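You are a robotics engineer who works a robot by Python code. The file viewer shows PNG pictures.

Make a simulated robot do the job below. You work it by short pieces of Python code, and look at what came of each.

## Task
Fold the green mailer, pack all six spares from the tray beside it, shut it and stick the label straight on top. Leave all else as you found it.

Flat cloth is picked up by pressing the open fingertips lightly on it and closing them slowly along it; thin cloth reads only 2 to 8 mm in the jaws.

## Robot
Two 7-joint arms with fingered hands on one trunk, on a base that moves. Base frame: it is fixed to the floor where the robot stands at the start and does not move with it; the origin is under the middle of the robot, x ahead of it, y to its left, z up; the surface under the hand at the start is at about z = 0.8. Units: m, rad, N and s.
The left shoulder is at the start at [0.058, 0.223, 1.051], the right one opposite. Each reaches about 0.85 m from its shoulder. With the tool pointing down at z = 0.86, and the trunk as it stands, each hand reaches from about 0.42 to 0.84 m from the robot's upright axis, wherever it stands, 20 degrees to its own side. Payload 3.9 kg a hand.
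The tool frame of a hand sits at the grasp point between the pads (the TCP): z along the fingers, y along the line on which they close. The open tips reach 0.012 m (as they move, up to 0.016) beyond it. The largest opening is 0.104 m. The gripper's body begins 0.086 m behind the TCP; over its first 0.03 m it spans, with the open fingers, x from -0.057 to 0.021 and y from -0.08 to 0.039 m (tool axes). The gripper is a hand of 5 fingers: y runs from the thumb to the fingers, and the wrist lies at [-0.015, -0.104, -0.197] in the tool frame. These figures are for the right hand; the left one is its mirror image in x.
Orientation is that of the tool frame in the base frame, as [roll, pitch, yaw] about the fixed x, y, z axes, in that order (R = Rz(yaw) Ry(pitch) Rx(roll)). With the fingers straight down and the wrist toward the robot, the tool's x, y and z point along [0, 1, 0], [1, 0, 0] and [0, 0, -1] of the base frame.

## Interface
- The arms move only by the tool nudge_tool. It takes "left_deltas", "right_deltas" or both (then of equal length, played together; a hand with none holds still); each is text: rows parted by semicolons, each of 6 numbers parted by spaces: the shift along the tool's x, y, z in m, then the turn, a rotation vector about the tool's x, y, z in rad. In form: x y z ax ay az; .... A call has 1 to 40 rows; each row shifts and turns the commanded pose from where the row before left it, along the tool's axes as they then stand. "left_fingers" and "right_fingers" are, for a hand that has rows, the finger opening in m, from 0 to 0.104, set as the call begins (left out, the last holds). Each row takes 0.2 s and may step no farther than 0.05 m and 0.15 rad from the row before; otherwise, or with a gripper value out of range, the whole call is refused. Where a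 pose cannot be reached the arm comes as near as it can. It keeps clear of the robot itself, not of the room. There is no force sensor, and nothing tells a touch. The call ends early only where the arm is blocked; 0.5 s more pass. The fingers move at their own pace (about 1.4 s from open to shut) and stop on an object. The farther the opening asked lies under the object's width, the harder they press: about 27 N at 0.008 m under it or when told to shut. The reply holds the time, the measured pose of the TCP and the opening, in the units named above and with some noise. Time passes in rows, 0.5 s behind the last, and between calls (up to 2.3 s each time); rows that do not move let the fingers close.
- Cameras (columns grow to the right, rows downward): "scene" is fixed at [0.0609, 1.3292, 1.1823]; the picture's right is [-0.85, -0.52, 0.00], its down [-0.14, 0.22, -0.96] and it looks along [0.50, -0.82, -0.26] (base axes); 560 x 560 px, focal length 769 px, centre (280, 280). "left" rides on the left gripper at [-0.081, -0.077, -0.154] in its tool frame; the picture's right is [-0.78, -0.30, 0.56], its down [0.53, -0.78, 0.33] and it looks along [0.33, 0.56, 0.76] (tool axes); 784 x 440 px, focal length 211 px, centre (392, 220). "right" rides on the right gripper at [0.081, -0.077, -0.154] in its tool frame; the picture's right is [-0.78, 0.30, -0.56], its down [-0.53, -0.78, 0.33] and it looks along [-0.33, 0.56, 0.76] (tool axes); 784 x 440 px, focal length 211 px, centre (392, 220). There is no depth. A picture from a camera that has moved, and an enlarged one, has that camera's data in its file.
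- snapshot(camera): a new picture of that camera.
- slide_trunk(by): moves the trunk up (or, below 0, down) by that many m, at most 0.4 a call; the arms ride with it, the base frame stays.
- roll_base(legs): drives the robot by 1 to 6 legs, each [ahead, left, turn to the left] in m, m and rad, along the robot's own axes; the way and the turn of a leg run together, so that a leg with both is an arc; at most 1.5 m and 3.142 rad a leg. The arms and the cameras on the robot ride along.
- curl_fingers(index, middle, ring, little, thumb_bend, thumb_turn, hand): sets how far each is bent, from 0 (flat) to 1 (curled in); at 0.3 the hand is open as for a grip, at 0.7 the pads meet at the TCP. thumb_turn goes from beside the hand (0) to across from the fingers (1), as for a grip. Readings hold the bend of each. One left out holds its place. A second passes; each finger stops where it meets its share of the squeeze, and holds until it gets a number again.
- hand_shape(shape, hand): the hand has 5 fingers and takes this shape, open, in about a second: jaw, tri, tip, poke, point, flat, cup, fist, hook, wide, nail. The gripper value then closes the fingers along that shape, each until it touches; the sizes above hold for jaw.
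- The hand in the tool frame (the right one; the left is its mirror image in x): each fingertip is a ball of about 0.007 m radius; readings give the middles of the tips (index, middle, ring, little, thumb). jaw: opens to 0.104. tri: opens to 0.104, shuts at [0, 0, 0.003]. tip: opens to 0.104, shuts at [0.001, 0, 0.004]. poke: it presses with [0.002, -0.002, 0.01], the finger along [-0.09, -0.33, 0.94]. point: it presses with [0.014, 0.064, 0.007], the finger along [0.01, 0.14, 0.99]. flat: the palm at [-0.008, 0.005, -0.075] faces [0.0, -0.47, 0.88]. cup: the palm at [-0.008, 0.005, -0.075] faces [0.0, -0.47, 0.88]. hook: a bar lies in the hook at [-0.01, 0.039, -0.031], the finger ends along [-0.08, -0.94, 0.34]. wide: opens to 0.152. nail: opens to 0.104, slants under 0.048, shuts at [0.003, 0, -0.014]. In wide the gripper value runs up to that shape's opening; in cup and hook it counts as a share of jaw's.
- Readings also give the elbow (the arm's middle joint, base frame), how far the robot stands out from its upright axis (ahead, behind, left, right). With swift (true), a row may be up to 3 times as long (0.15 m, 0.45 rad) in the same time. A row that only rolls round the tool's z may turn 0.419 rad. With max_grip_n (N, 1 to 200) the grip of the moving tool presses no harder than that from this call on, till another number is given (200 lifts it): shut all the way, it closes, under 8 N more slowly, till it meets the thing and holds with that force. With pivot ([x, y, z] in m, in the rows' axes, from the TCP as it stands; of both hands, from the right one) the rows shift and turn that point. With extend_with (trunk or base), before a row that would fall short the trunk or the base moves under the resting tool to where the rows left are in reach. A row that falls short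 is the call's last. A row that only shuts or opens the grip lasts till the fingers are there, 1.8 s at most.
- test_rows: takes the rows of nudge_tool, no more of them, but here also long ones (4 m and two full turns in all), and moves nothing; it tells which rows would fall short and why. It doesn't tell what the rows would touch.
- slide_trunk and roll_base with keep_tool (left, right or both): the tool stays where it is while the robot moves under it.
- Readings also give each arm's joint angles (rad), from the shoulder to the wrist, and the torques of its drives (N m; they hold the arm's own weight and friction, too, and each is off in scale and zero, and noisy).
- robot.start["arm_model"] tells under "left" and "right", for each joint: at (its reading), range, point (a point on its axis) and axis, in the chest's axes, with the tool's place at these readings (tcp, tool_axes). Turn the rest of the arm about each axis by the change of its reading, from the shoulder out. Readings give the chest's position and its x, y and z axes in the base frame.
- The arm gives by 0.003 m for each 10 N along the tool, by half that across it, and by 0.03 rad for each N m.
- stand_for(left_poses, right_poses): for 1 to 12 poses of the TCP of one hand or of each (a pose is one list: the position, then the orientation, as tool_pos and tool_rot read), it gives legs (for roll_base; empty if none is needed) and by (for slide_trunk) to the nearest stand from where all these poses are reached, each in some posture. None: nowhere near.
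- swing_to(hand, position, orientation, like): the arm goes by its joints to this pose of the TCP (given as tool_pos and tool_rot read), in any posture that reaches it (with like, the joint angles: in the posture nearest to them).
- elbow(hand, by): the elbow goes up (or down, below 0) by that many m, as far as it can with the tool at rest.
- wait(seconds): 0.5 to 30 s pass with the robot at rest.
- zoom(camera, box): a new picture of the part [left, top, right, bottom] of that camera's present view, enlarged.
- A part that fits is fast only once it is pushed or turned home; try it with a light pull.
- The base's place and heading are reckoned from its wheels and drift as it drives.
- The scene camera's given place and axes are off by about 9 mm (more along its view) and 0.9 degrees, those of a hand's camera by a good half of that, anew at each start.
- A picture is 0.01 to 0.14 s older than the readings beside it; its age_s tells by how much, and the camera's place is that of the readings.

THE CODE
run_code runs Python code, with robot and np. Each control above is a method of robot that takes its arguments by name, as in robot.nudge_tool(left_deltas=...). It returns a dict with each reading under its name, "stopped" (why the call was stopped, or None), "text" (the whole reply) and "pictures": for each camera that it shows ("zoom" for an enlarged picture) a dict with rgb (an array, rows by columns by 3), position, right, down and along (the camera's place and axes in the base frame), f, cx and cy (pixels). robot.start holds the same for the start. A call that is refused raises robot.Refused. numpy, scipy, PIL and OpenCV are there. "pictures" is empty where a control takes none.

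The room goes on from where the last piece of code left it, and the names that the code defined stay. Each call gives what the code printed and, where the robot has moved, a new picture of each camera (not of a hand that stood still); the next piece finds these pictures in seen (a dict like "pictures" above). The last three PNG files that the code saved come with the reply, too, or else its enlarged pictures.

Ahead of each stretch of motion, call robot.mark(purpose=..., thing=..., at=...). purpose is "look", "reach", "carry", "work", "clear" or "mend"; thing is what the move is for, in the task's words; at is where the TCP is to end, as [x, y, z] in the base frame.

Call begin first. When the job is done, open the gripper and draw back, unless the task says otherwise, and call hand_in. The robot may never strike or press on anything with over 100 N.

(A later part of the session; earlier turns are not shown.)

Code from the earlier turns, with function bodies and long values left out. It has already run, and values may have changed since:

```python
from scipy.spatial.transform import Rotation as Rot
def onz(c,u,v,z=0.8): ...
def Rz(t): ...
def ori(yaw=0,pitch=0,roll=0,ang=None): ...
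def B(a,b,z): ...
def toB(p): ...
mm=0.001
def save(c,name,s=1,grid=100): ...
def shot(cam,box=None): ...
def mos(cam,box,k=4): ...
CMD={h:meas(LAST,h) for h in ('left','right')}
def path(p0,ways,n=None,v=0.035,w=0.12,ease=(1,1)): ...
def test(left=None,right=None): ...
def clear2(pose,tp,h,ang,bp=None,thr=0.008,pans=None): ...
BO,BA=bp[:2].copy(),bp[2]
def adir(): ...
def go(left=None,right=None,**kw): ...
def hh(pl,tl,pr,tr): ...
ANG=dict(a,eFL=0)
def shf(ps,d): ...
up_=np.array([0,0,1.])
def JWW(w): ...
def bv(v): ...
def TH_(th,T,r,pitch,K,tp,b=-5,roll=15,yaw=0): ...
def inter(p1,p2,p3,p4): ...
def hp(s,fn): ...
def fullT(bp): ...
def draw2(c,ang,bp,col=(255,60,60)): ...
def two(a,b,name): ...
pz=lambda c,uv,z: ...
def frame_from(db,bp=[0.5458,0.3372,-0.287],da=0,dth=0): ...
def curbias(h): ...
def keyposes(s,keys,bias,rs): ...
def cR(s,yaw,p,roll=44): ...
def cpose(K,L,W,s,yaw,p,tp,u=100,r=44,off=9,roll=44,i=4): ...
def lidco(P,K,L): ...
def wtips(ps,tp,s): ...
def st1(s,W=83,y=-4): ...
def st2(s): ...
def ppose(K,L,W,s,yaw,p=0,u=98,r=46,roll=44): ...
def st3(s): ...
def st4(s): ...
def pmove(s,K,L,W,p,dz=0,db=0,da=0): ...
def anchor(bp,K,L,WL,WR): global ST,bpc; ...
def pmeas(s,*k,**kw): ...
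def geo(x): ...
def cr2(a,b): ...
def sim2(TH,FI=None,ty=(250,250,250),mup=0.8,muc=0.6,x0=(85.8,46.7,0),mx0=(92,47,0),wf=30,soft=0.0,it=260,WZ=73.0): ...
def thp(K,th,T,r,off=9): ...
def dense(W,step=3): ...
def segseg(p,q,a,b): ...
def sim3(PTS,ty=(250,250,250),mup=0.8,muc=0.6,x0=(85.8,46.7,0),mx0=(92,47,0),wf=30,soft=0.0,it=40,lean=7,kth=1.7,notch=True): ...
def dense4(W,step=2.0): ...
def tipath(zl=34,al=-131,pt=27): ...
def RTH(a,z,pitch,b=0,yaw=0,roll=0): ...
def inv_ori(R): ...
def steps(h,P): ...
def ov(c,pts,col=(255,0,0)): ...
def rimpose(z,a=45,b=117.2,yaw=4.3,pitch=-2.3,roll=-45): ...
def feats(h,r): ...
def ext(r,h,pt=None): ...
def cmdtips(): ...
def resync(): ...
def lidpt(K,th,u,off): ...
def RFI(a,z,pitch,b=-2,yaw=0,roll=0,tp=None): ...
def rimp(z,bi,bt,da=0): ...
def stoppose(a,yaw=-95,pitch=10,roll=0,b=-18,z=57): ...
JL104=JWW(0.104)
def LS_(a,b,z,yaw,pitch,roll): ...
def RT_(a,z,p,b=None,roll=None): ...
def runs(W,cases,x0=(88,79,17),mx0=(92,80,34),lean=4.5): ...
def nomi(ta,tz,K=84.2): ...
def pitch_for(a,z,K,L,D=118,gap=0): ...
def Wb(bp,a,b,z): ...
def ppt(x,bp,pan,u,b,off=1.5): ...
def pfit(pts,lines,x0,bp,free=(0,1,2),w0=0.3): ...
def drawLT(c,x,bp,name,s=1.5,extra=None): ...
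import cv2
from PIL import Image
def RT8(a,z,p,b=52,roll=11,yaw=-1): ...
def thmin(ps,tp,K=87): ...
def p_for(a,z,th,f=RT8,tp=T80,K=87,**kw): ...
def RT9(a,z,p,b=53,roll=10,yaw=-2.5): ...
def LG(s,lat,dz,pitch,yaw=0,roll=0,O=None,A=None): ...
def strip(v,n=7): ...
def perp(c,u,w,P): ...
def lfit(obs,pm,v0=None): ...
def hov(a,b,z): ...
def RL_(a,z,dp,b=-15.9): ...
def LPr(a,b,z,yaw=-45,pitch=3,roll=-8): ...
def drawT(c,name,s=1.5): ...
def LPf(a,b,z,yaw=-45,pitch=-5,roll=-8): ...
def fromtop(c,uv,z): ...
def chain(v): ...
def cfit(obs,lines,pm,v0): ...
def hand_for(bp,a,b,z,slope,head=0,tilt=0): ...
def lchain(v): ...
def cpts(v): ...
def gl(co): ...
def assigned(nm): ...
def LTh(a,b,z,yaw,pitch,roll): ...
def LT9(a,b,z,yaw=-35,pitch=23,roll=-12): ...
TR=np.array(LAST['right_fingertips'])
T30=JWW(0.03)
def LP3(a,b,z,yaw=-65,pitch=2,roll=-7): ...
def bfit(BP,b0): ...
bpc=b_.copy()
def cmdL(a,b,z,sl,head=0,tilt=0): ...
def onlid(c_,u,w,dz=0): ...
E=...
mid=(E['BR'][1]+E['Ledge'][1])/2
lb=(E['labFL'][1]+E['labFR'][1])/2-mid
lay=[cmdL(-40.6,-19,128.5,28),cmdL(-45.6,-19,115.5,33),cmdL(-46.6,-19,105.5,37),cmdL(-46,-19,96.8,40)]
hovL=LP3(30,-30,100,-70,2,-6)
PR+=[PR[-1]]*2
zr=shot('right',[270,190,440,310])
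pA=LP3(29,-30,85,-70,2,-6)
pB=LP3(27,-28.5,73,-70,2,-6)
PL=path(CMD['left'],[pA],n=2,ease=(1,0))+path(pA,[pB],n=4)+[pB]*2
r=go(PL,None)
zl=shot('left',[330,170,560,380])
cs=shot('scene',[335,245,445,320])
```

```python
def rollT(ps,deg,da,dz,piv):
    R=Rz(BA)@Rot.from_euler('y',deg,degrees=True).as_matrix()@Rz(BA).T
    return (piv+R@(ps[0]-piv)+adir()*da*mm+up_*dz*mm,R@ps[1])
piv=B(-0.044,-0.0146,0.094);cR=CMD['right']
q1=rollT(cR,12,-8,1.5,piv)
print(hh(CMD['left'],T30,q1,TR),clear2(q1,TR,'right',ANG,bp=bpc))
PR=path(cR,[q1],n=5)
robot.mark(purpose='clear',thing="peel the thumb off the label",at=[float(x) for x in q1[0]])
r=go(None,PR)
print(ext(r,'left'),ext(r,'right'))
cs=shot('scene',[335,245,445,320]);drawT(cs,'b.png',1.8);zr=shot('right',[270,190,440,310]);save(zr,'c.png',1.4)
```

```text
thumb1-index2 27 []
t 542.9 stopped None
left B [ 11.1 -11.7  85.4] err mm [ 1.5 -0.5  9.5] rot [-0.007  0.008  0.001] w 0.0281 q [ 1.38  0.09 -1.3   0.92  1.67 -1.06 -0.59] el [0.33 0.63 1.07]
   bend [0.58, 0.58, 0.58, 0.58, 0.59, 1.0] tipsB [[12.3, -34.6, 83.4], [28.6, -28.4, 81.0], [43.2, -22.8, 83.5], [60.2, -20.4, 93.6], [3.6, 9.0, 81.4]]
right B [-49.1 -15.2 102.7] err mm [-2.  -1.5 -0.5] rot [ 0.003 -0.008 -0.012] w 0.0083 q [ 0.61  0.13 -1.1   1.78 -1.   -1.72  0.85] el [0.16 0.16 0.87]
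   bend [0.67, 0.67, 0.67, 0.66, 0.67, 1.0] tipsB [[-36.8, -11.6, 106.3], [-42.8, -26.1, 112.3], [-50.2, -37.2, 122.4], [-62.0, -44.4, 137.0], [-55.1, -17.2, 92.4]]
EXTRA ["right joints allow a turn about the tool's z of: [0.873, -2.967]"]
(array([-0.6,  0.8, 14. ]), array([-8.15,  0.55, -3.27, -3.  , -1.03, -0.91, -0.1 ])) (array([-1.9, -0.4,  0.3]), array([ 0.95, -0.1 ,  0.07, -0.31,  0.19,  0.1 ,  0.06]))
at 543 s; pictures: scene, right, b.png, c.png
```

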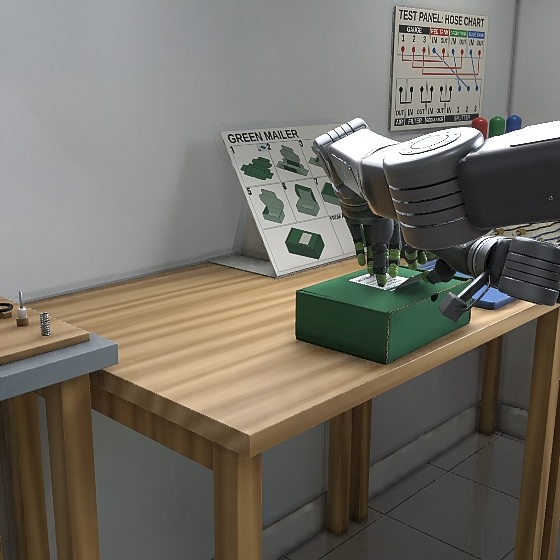

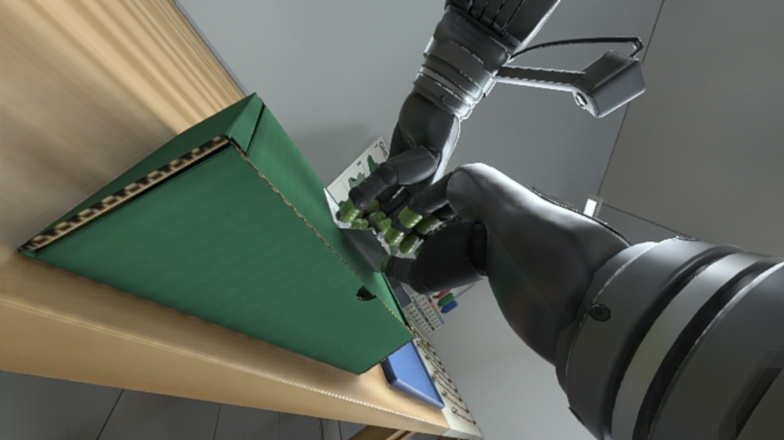

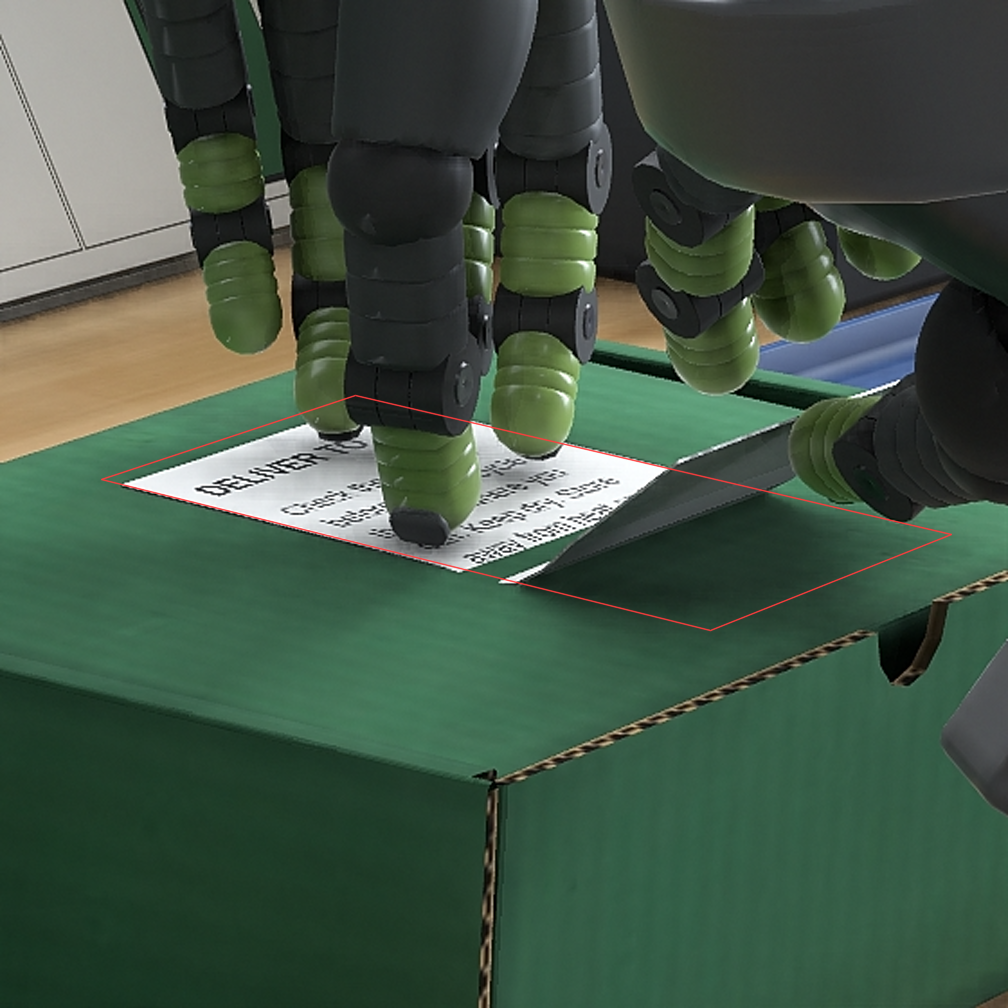

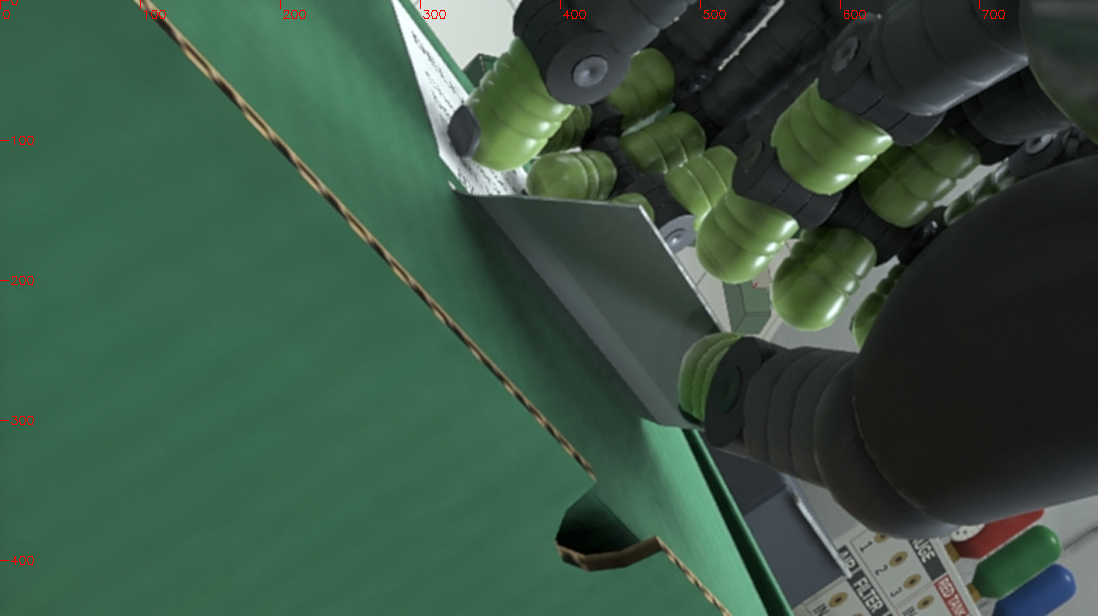

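```python
q2=rollT(CMD['right'],2,-26,3,piv)
r=go(None,path(CMD['right'],[q2],n=4))
print(ext(r,'left'),ext(r,'right'))
cs=shot('scene',[335,245,445,320]);drawT(cs,'b.png',1.8);zr=shot('right',[270,190,440,310]);save(zr,'c.png',1.4)
```

```text
t 544.2 stopped None
left B [ 11.3 -12.   85. ] err mm [ 1.8 -0.8  9.1] rot [-0.011  0.009  0.002] w 0.031 q [ 1.38  0.09 -1.3   0.92  1.67 -1.06 -0.59] el [0.33 0.63 1.07]
   bend [0.58, 0.59, 0.58, 0.58, 0.58, 1.0] tipsB [[12.5, -35.0, 83.0], [28.8, -28.8, 80.6], [43.4, -23.1, 83.2], [60.4, -20.7, 93.4], [3.1, 9.6, 80.8]]
right B [-74.  -13.2 106.5] err mm [-1.3  0.5  0.2] rot [ 0.006 -0.001 -0.01 ] w 0.0083 q [ 0.58  0.13 -1.11  1.87 -1.01 -1.78  0.79] el [0.15 0.16 0.87]
   bend [0.67, 0.67, 0.67, 0.66, 0.67, 1.0] tipsB [[-61.7, -9.6, 109.7], [-67.4, -24.1, 115.7], [-74.3, -35.4, 126.1], [-85.6, -42.7, 141.1], [-80.4, -15.1, 96.4]]
EXTRA ["right joints allow a turn about the tool's z of: [0.873, -3.142]"]
(array([ 0.3, -0.1, 12.7]), array([-7.97,  1.29, -2.8 , -2.41, -0.92, -1.  , -0.02])) (array([-0.6, -0.4,  0.6]), array([ 0.19, -0.42,  0.05, -0.43,  0.18, -0.  ,  0.04]))
at 544 s; pictures: scene, right, b.png, c.png
```

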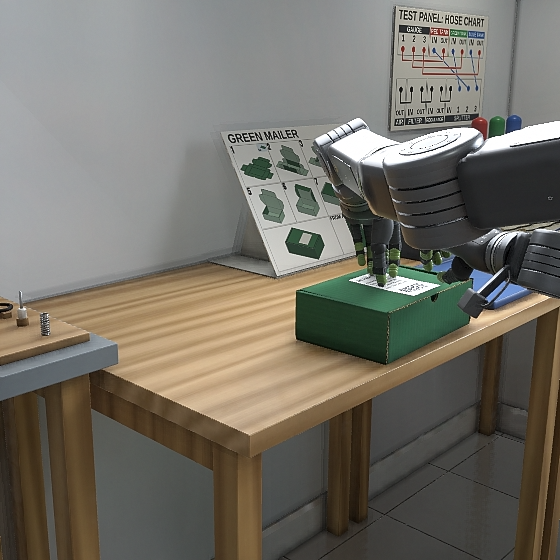

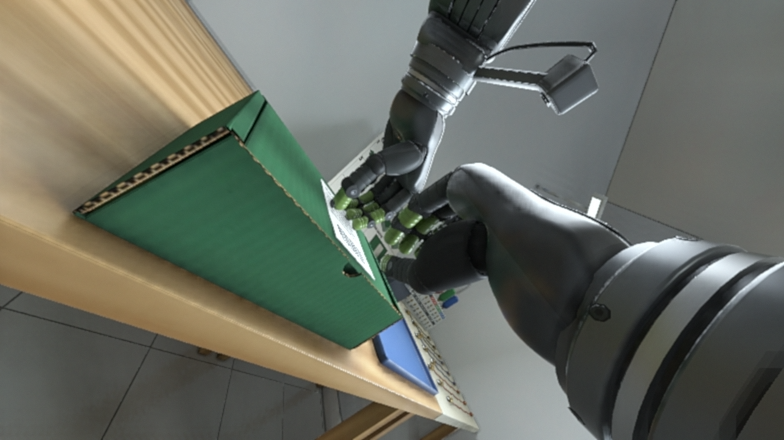

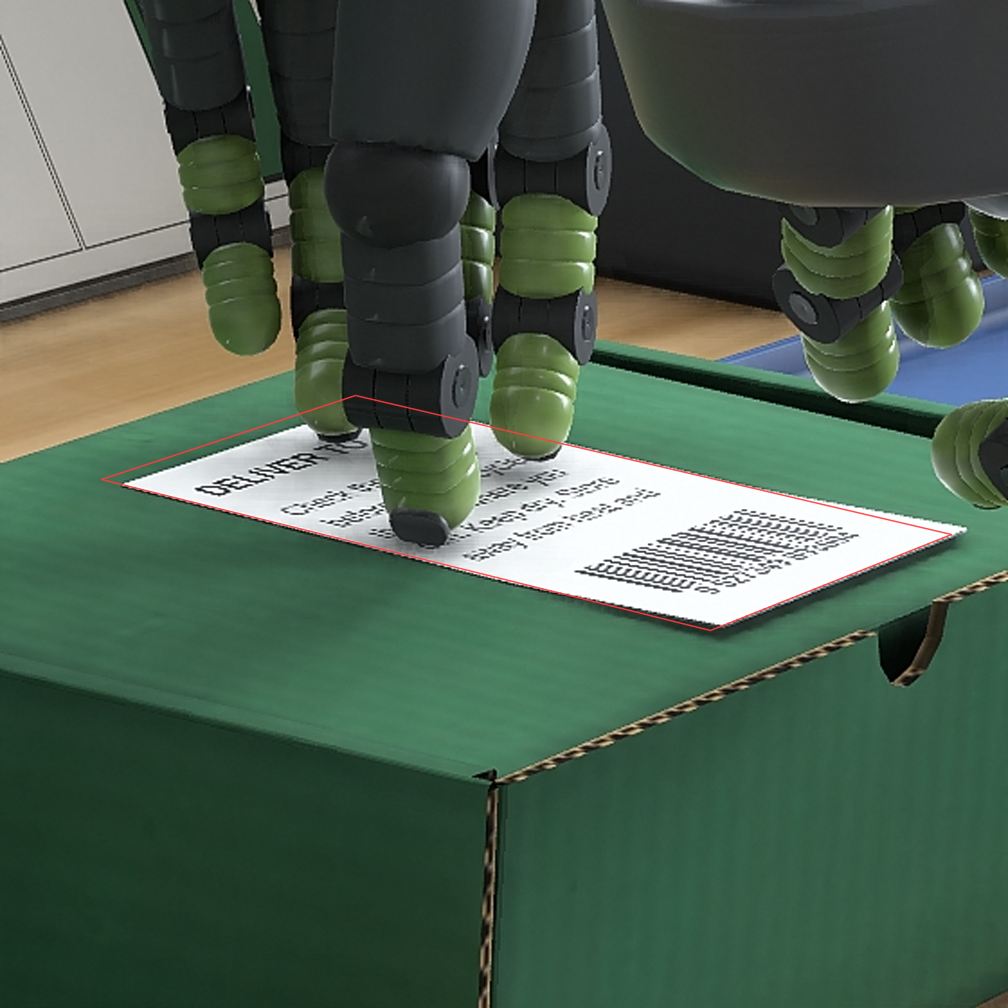

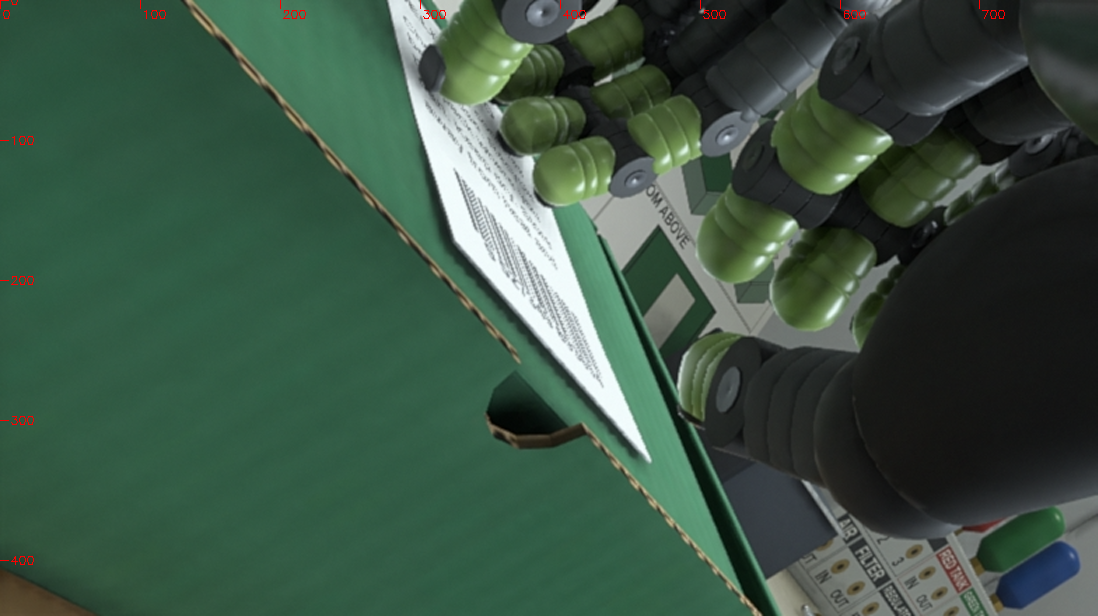

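```python
cR=CMD['right'];cL=CMD['left']
ra=(B(-0.095,-0.050,0.135),ori(-14,48,-14));rb=(B(-0.085,-0.150,0.170),ori(-6,46,-4));rc=(B(-0.040,-0.260,0.195),ori(-2,44,0))
PR=path(cR,[ra,rb,rc],n=11)
def LQ(a,b,z): return LP3(a,b,z,-70,2,-6)
up0=shf(cL,up_*0.019)
f1=LQ(45,-34,89);f2=LQ(44,-33,74.5)
n1=LQ(-23,-33,90);n2=LQ(-25,-32,72.5)
PLf=path(cL,[up0,f1],n=4)+path(f1,[f2],n=3)+[f2]*3
PLn=path(f2,[shf(f2,up_*0.019),LQ(10,-33,95),n1],n=6)+path(n1,[n2],n=3)+[n2]*3
PL=PLf+PLn;PRx=PR+[PR[-1]]*(len(PL)-len(PR))
for k,(pl,pr) in enumerate(zip(PL,PRx)):
    tpk=JWW(min(0.104,0.009+0.015*(k+2.5)))
    if k<12 or k==len(PL)-1: print(k,hh(pl,T30,pr,tpk),clear2(pr,tpk,'right',ANG,bp=bpc,thr=0.015))
print(hh(cL,T30,cR,JWW(0.045)),clear2(cR,JWW(0.045),'right',ANG,bp=bpc,thr=0.015))
t_=test(PL,PRx)
```

```text
0 camera-palm 39 []
1 camera-palm 52 []
2 camera-palm 61 []
3 camera-palm 77 []
4 palm-index3 93 []
5 palm-index3 116 []
6 palm-index3 141 []
7 palm-index3 163 []
8 camera-camera 179 []
9 camera-camera 193 []
10 camera-camera 200 []
11 camera-camera 199 []
21 camera-camera 170 []
camera-palm 31 ['F:thumb3- 10.4']
every row is in reach
left fingertips at the last pose, as now bent (base frame): [[0.474, 0.278, 0.873], [0.491, 0.281, 0.871], [0.506, 0.284, 0.872], [0.523, 0.285, 0.884], [0.471, 0.323, 0.871]]
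right fingertips at the last pose, as now bent (base frame): [[0.453, 0.062, 1.001], [0.45, 0.046, 1.001], [0.446, 0.03, 1.005], [0.436, 0.016, 1.015], [0.435, 0.059, 0.986]]
at 544 s; pictures: scene
```

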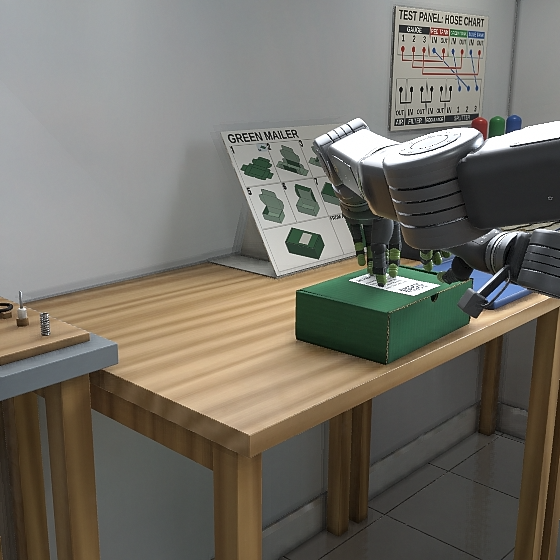

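```python
robot.mark(purpose='work',thing="press both ends of the label onto the lid",at=[float(x) for x in n2[0]])
r=go(PL,PRx,right_fingers=0.104)
print(ext(r,'left'))
cs=shot('scene',[335,245,445,320]);drawT(cs,'b.png',1.8);cr=mos('right',None,2);drawT(cr,'c.png',0.8)
```

```text
t 549.5 stopped None
left B [-41.8 -15.7  83.6] err mm [ 0.7 -1.   8.2] rot [-0.005  0.006 -0.   ] w 0.0302 q [ 1.36  0.22 -1.36  1.26  1.59 -1.   -0.36] el [0.32 0.67 1.06]
   bend [0.59, 0.59, 0.58, 0.58, 0.59, 1.0] tipsB [[-40.6, -38.7, 81.5], [-24.3, -32.4, 79.1], [-9.7, -26.8, 81.6], [7.4, -24.4, 91.7], [-50.0, 5.9, 79.6]]
right B [ -39.8 -259.1  195.4] err mm [0.2 0.9 0.4] rot [ 0.009 -0.009 -0.011] w 0.0978 q [ 0.22  1.16 -0.29  2.33 -0.04 -0.99  1.21] el [-0.   -0.11  1.02]
   bend [0.32, 0.3, 0.3, 0.34, 0.34, 0.97] tipsB [[2.7, -254.3, 230.3], [5.2, -271.1, 233.6], [1.9, -286.5, 236.5], [-13.5, -301.7, 245.3], [-82.7, -258.9, 152.4]]
EXTRA ["left joints allow a turn about the tool's z of: [0.873, -2.618]", "right joints allow a turn about the tool's z of: [2.094, -0.698]"]
(array([-0.7,  1. , 12.4]), array([-7.15,  1.12, -3.28, -2.  , -0.65, -0.87, -0.04]))
at 551 s; pictures: scene, right, left, b.png, c.png
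```

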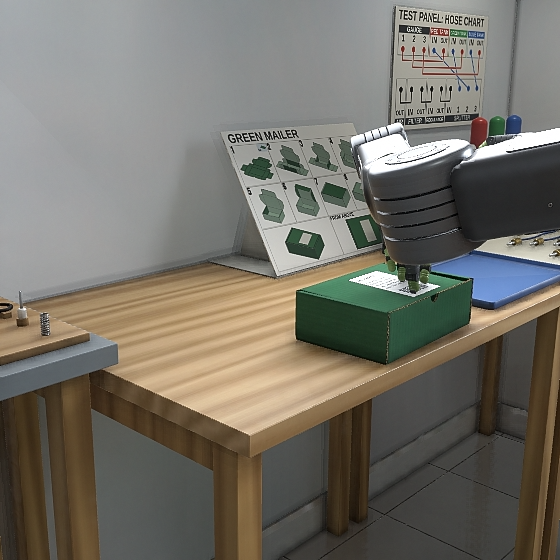

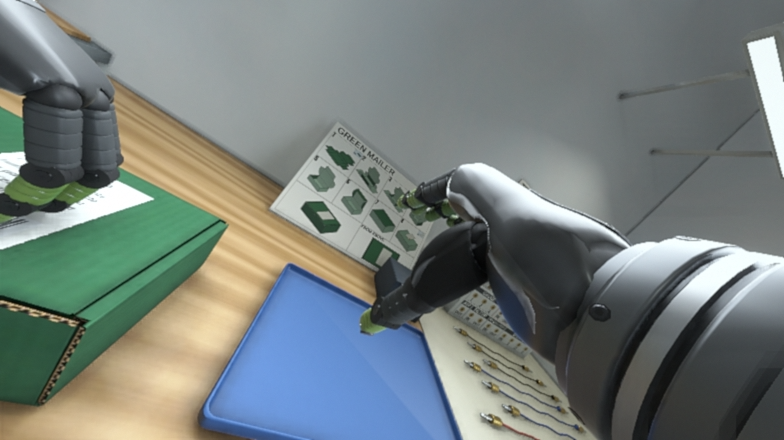

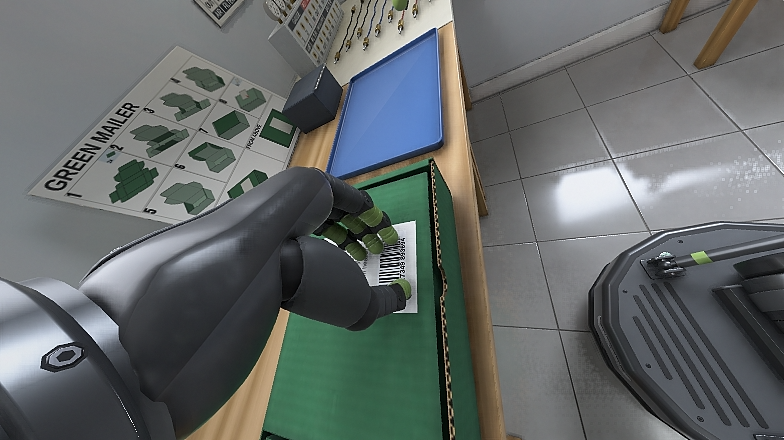

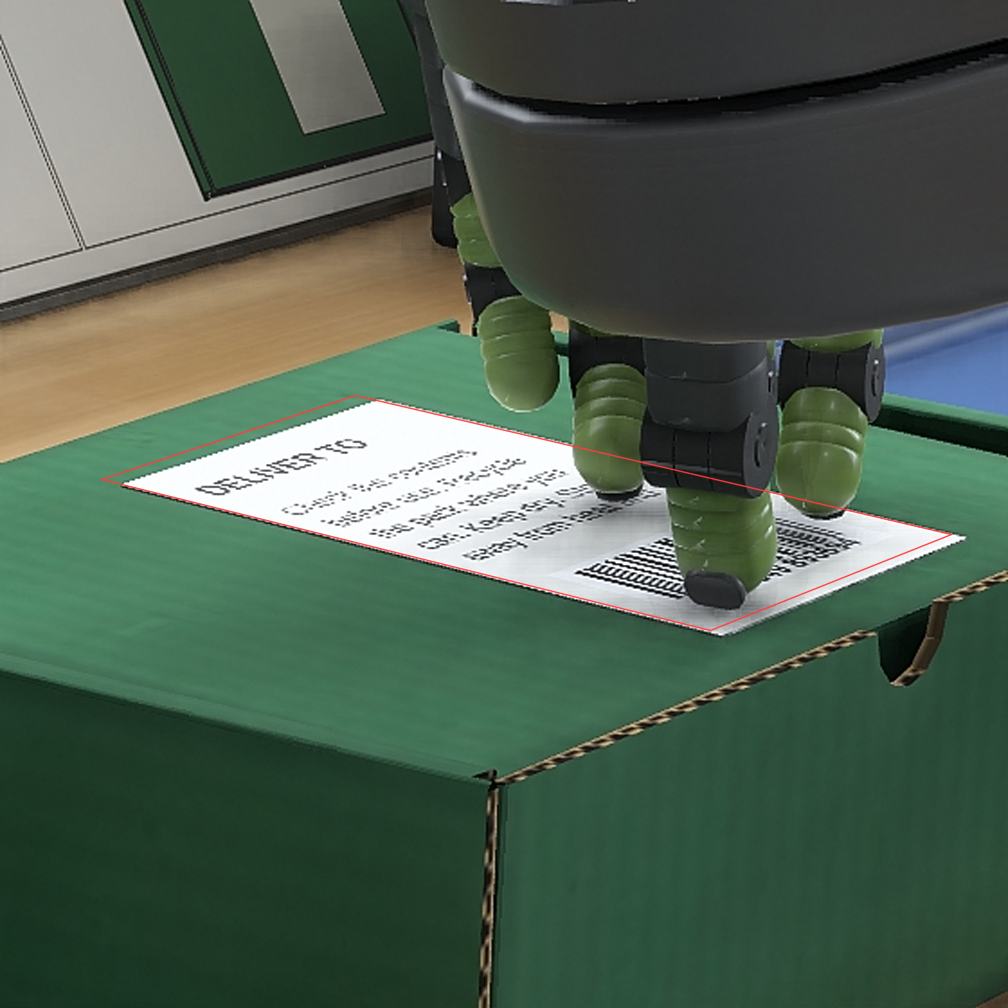

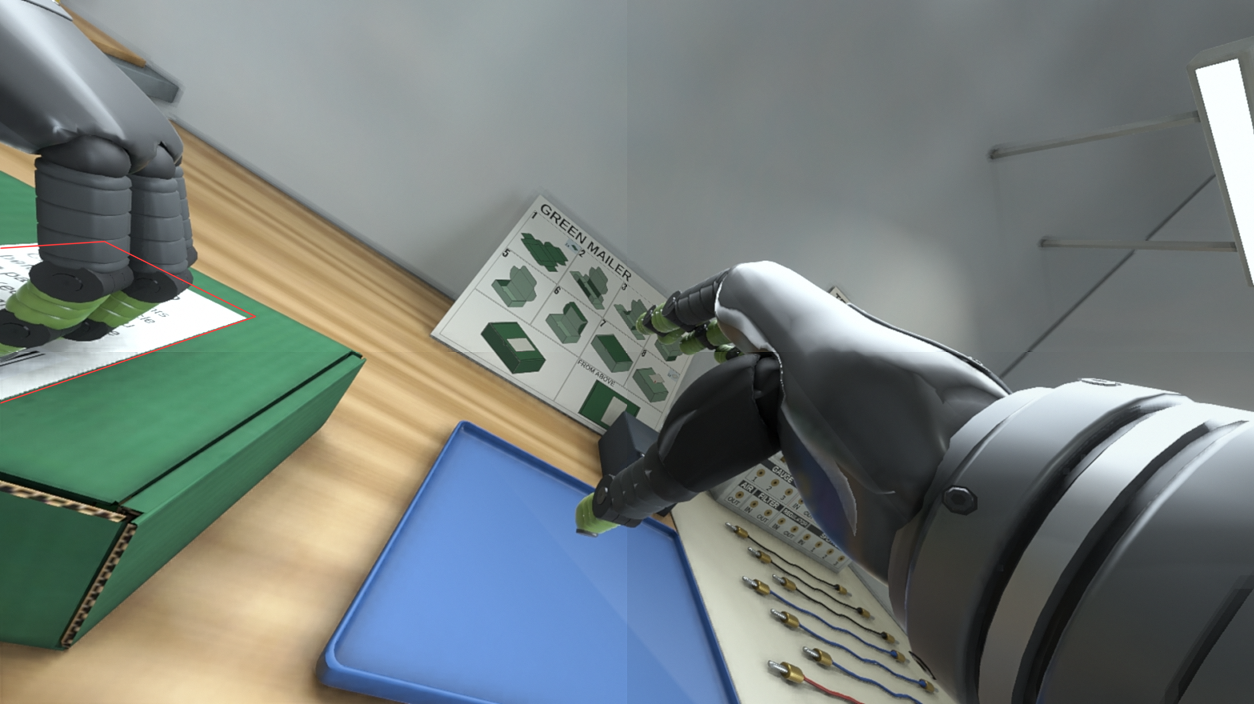

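```python
cL=CMD['left'];u1=shf(cL,up_*0.028)
lz=(B(0.0,0.165,0.200),ori(-32,12,-20))
P1=path(cL,[u1],n=3,ease=(1,0));P2=path(u1,[(B(-0.035,0.030,0.150),ori(-60,5,-10)),lz],n=9,ease=(0,1))
t_=test(P1+P2,None)
for p in P2: print(clear2(p,JL104,'left',ANG,bp=bpc,thr=0.015),end=' ')
if t_['text'].startswith('every'):
    robot.mark(purpose='clear',thing='the labelled mailer',at=[float(x) for x in lz[0]])
    r=go(P1,None);r=go(P2,None,left_fingers=0.104)
    cl=mos('left',None,2);save(cl,'a.png',0.8);cs=shot('scene',[280,235,490,375]);save(cs,'b.png',1.9)
```

```text
every row is in reach
left fingertips at the last pose, as now bent (base frame): [[0.555, 0.453, 1.003], [0.566, 0.464, 0.997], [0.577, 0.476, 0.995], [0.59, 0.489, 1.002], [0.526, 0.486, 0.992]]
[] [] [] [] [] [] [] [] [] t 554.9 stopped None
left B [-43.7 -14.5 103.5] err mm [-1.2  0.2  0.1] rot [-0.003  0.002 -0.003] w 0.0307 q [ 1.4   0.23 -1.36  1.28  1.62 -1.02 -0.33] el [0.32 0.68 1.08]
   bend [0.59, 0.59, 0.58, 0.58, 0.58, 1.0] tipsB [[-42.4, -37.4, 101.4], [-26.2, -31.1, 98.9], [-11.6, -25.5, 101.4], [5.5, -23.1, 111.3], [-52.0, 7.2, 99.5]]
right B [ -38.3 -258.6  195.3] err mm [1.7 1.4 0.3] rot [ 0.011 -0.006 -0.013] w 0.0978 q [ 0.22  1.16 -0.29  2.33 -0.04 -1.    1.2 ] el [-0.   -0.11  1.02]
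   bend [0.32, 0.3, 0.3, 0.34, 0.34, 0.97] tipsB [[4.2, -253.7, 230.1], [6.8, -270.5, 233.4], [3.5, -285.9, 236.3], [-11.8, -301.1, 245.1], [-81.3, -258.5, 152.4]]
EXTRA ["left joints allow a turn about the tool's z of: [0.873, -2.618]"]
t 557.3 stopped None
left B [  0.1 166.3 199. ] err mm [ 0.1  1.3 -1. ] rot [-0.     0.003  0.   ] w 0.099 q [ 1.4   0.74 -1.2   1.53  1.64 -0.89  0.12] el [0.27 0.83 1.1 ]
   bend [0.3, 0.3, 0.3, 0.3, 0.33, 0.97] tipsB [[45.1, 131.6, 211.0], [54.7, 142.1, 203.8], [65.5, 156.6, 202.3], [71.3, 177.1, 214.1], [-49.5, 197.0, 184.7]]
right B [ -38.4 -258.2  195.2] err mm [1.6 1.8 0.2] rot [ 0.01  -0.009 -0.013] w 0.0978 q [ 0.22  1.16 -0.29  2.33 -0.04 -0.99  1.21] el [ 0.   -0.11  1.02]
   bend [0.32, 0.3, 0.3, 0.34, 0.34, 0.97] tipsB [[4.2, -253.3, 230.1], [6.7, -270.2, 233.4], [3.4, -285.5, 236.3], [-12.0, -300.7, 245.1], [-81.3, -258.1, 152.3]]
EXTRA ["left joints allow a turn about the tool's z of: [1.571, -2.793]"]
at 559 s; pictures: scene, left, a.png, b.png
```

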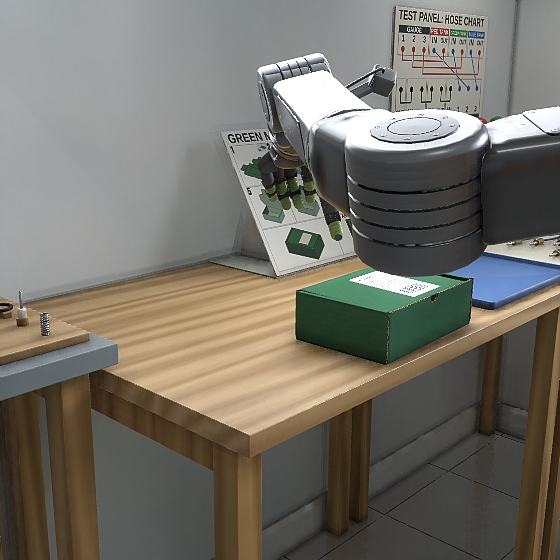

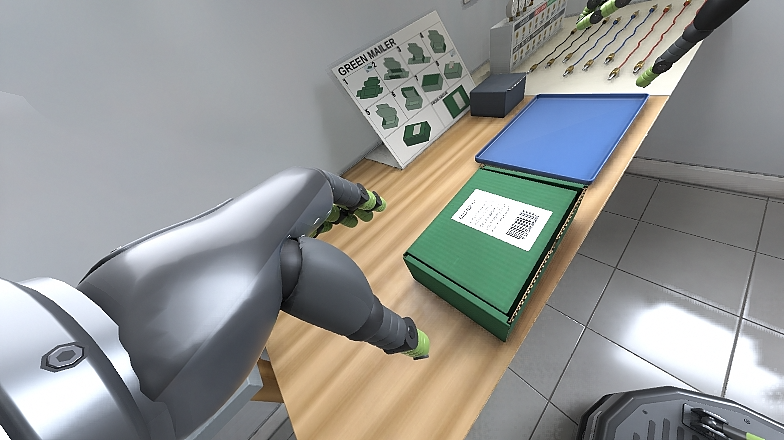

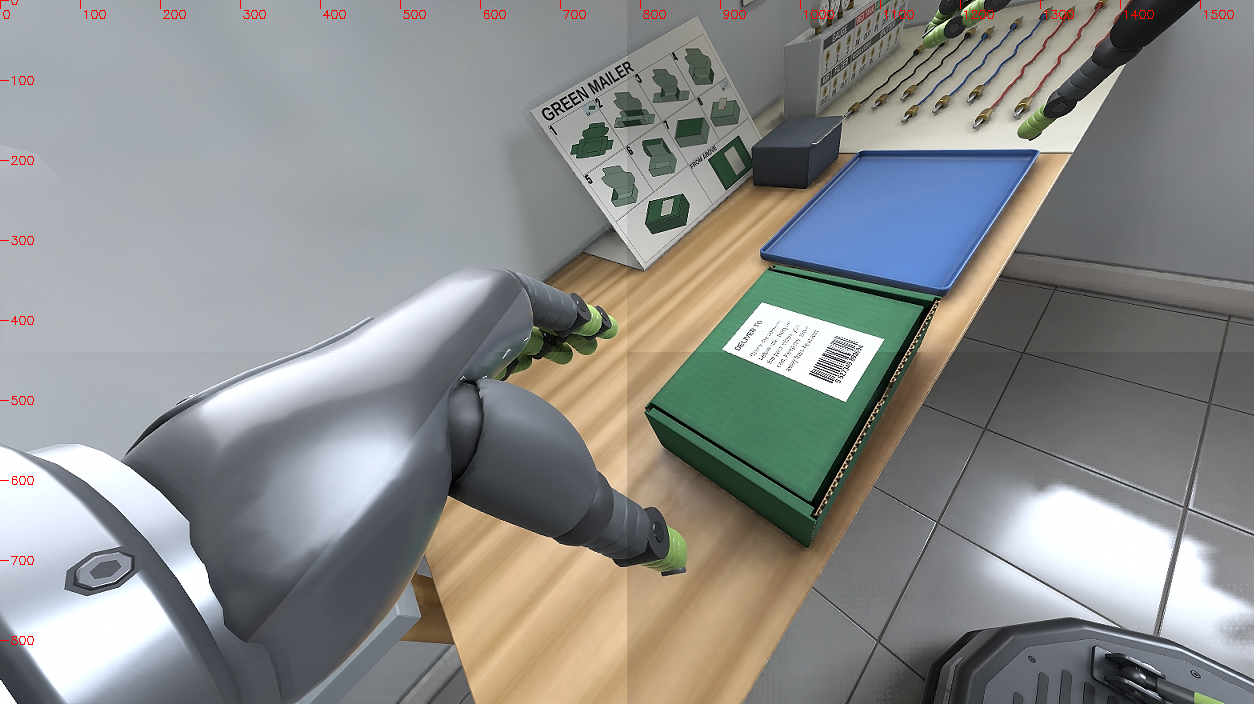

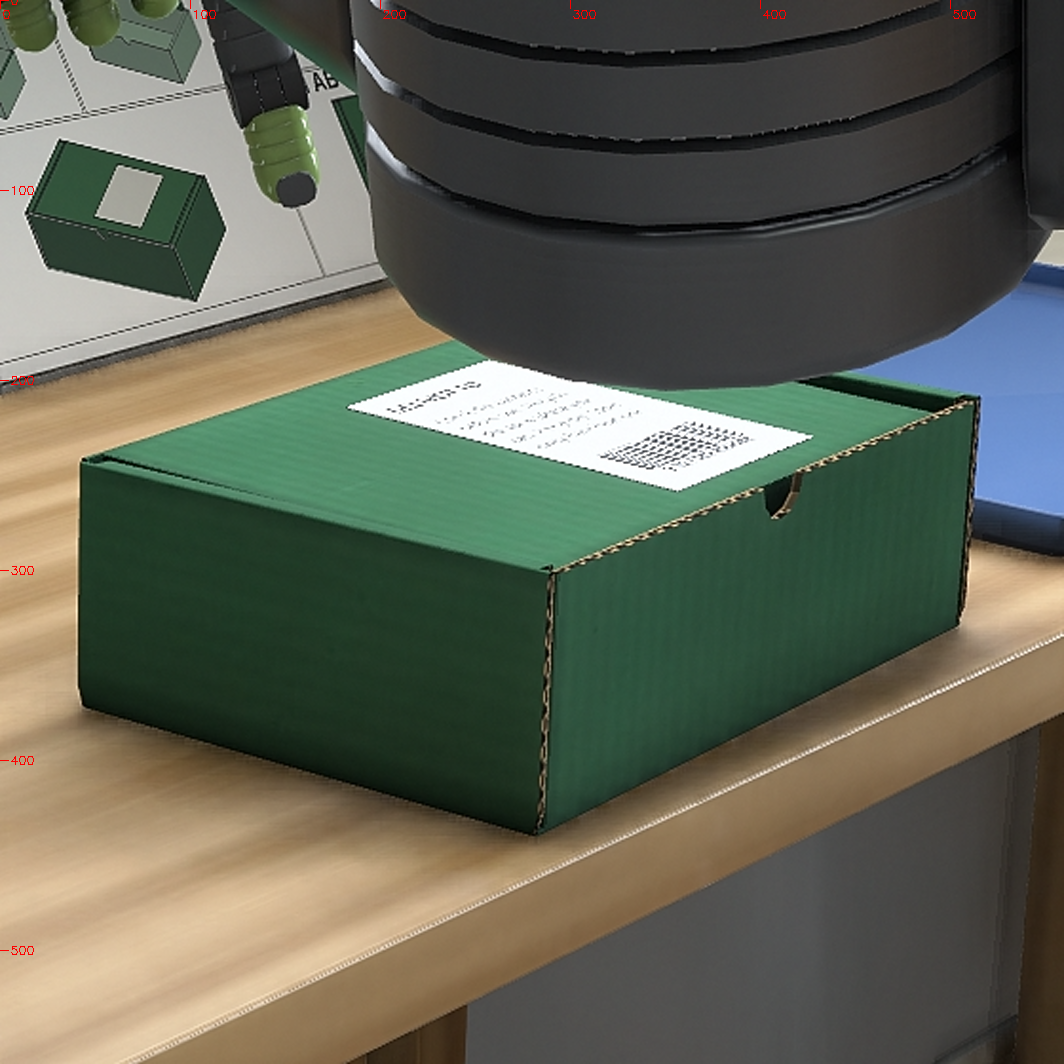

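```python
zl=shot('left',[390,155,600,350])
# top view of the lid's plane
aa,bb=np.meshgrid(np.arange(100,-100,-0.25),np.arange(140,-140,-0.25),indexing='ij')
zz=73.6-(79-aa)*0.031
Pw=np.r_[bpc[:2],0.8]+(np.stack([aa,bb,zz],-1)*mm)@Rz(bpc[2]).T
e=Pw-zl['position'];dz=e@np.array(zl['along']);U=zl['cx']+zl['f']*(e@np.array(zl['right']))/dz;V=zl['cy']+zl['f']*(e@np.array(zl['down']))/dz
top=cv2.remap(np.ascontiguousarray(zl['rgb']),U.astype(np.float32),V.astype(np.float32),cv2.INTER_CUBIC)
Image.fromarray(top).save('a.png')
m=((top.min(-1)>170)&(np.abs(aa)<70)&(np.abs(bb)<95)).astype(np.uint8);m=cv2.morphologyEx(m,cv2.MORPH_CLOSE,np.ones((9,9),np.uint8))
cnt=max(cv2.findContours(m,cv2.RETR_EXTERNAL,cv2.CHAIN_APPROX_NONE)[0],key=cv2.contourArea);(cx,cy),(w_,h_),an_=cv2.minAreaRect(cnt)
print('label centre a,b',100-cy*0.25,140-cx*0.25,'size',w_*0.25,h_*0.25,'angle',an_)
g=top.astype(float)[...,1]
for a0 in(50,0,-50):
    row=g[int((100-a0)*4)-4:int((100-a0)*4)+4].mean(0);b_ax=bb[0]
    l=b_ax[(b_ax>95)&(b_ax<118)][row[(b_ax>95)&(b_ax<118)].argmin()];r_2=b_ax[(b_ax<-95)&(b_ax>-118)][row[(b_ax<-95)&(b_ax>-118)].argmin()];print(a0,'side gaps',l,r_2)
s0=robot.start['pictures']['scene']['rgb'];s1=robot.snapshot(camera='scene')['pictures']['scene']['rgb']
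Image.fromarray(np.hstack([s0,s1])).resize((1680,840)).save('b.png')
c2=shot('scene',[385,270,450,310]);save(c2,'c.png',1.5)
```

```text
label centre a,b 1.4666671752929688 -19.00933837890625 size 77.29505157470703 115.40997314453125 angle 0.3113870322704315
50 side gaps 109.75 -110.25
0 side gaps 109.25 -110.25
-50 side gaps 109.25 -110.0
at 564 s; pictures: a.png, b.png, c.png
```

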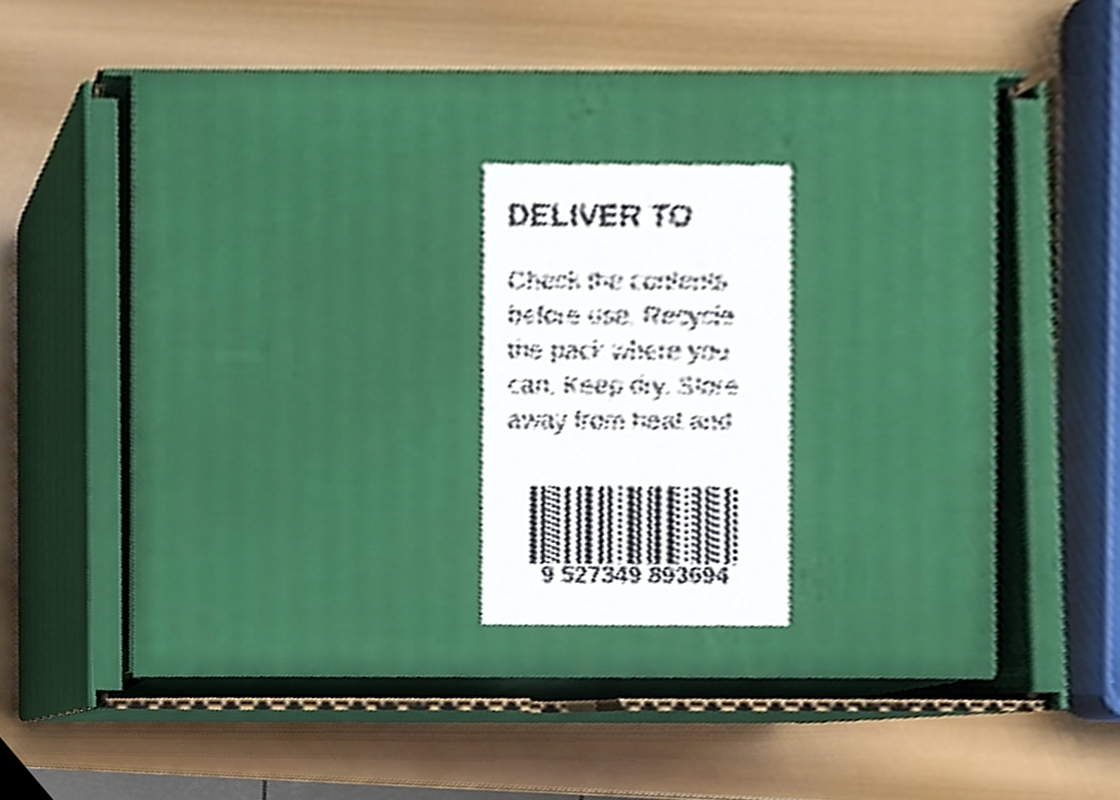

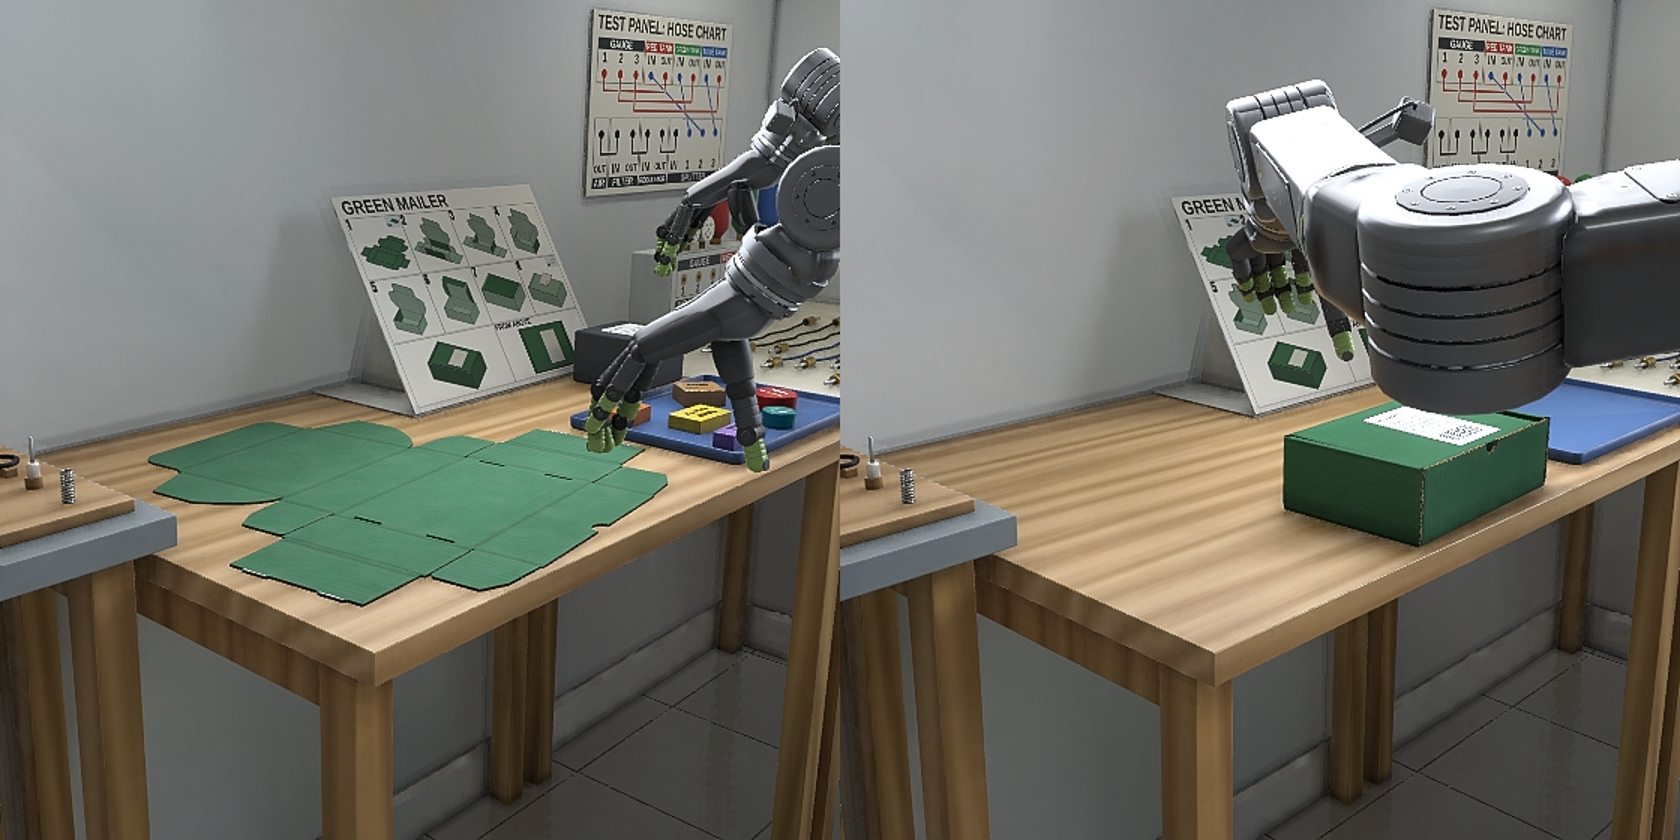

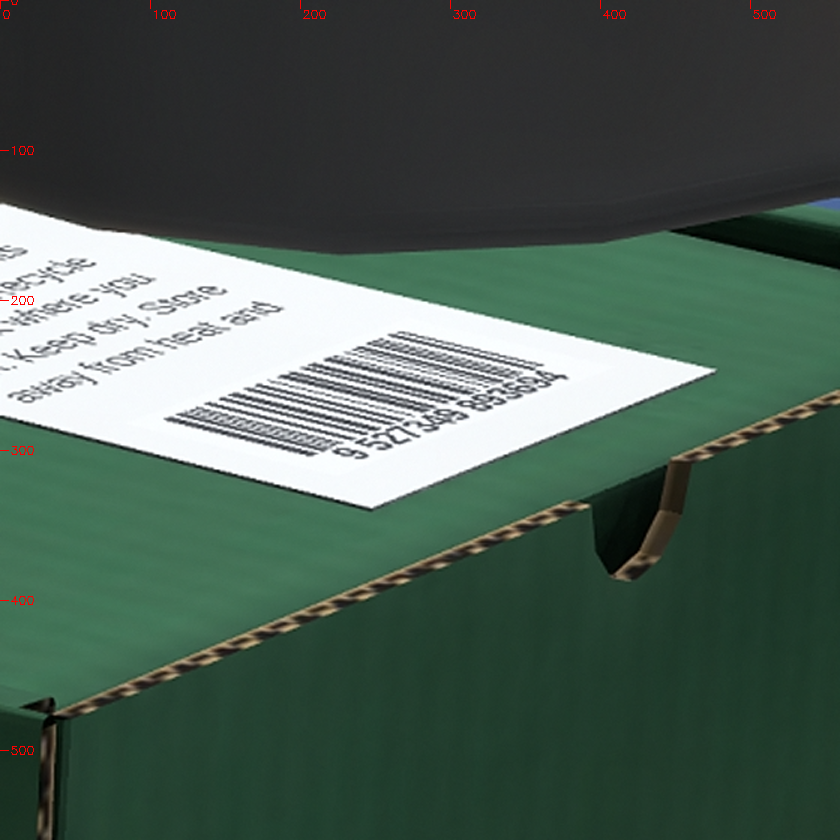

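Request:
hand_in()

```text
Handed in.
```

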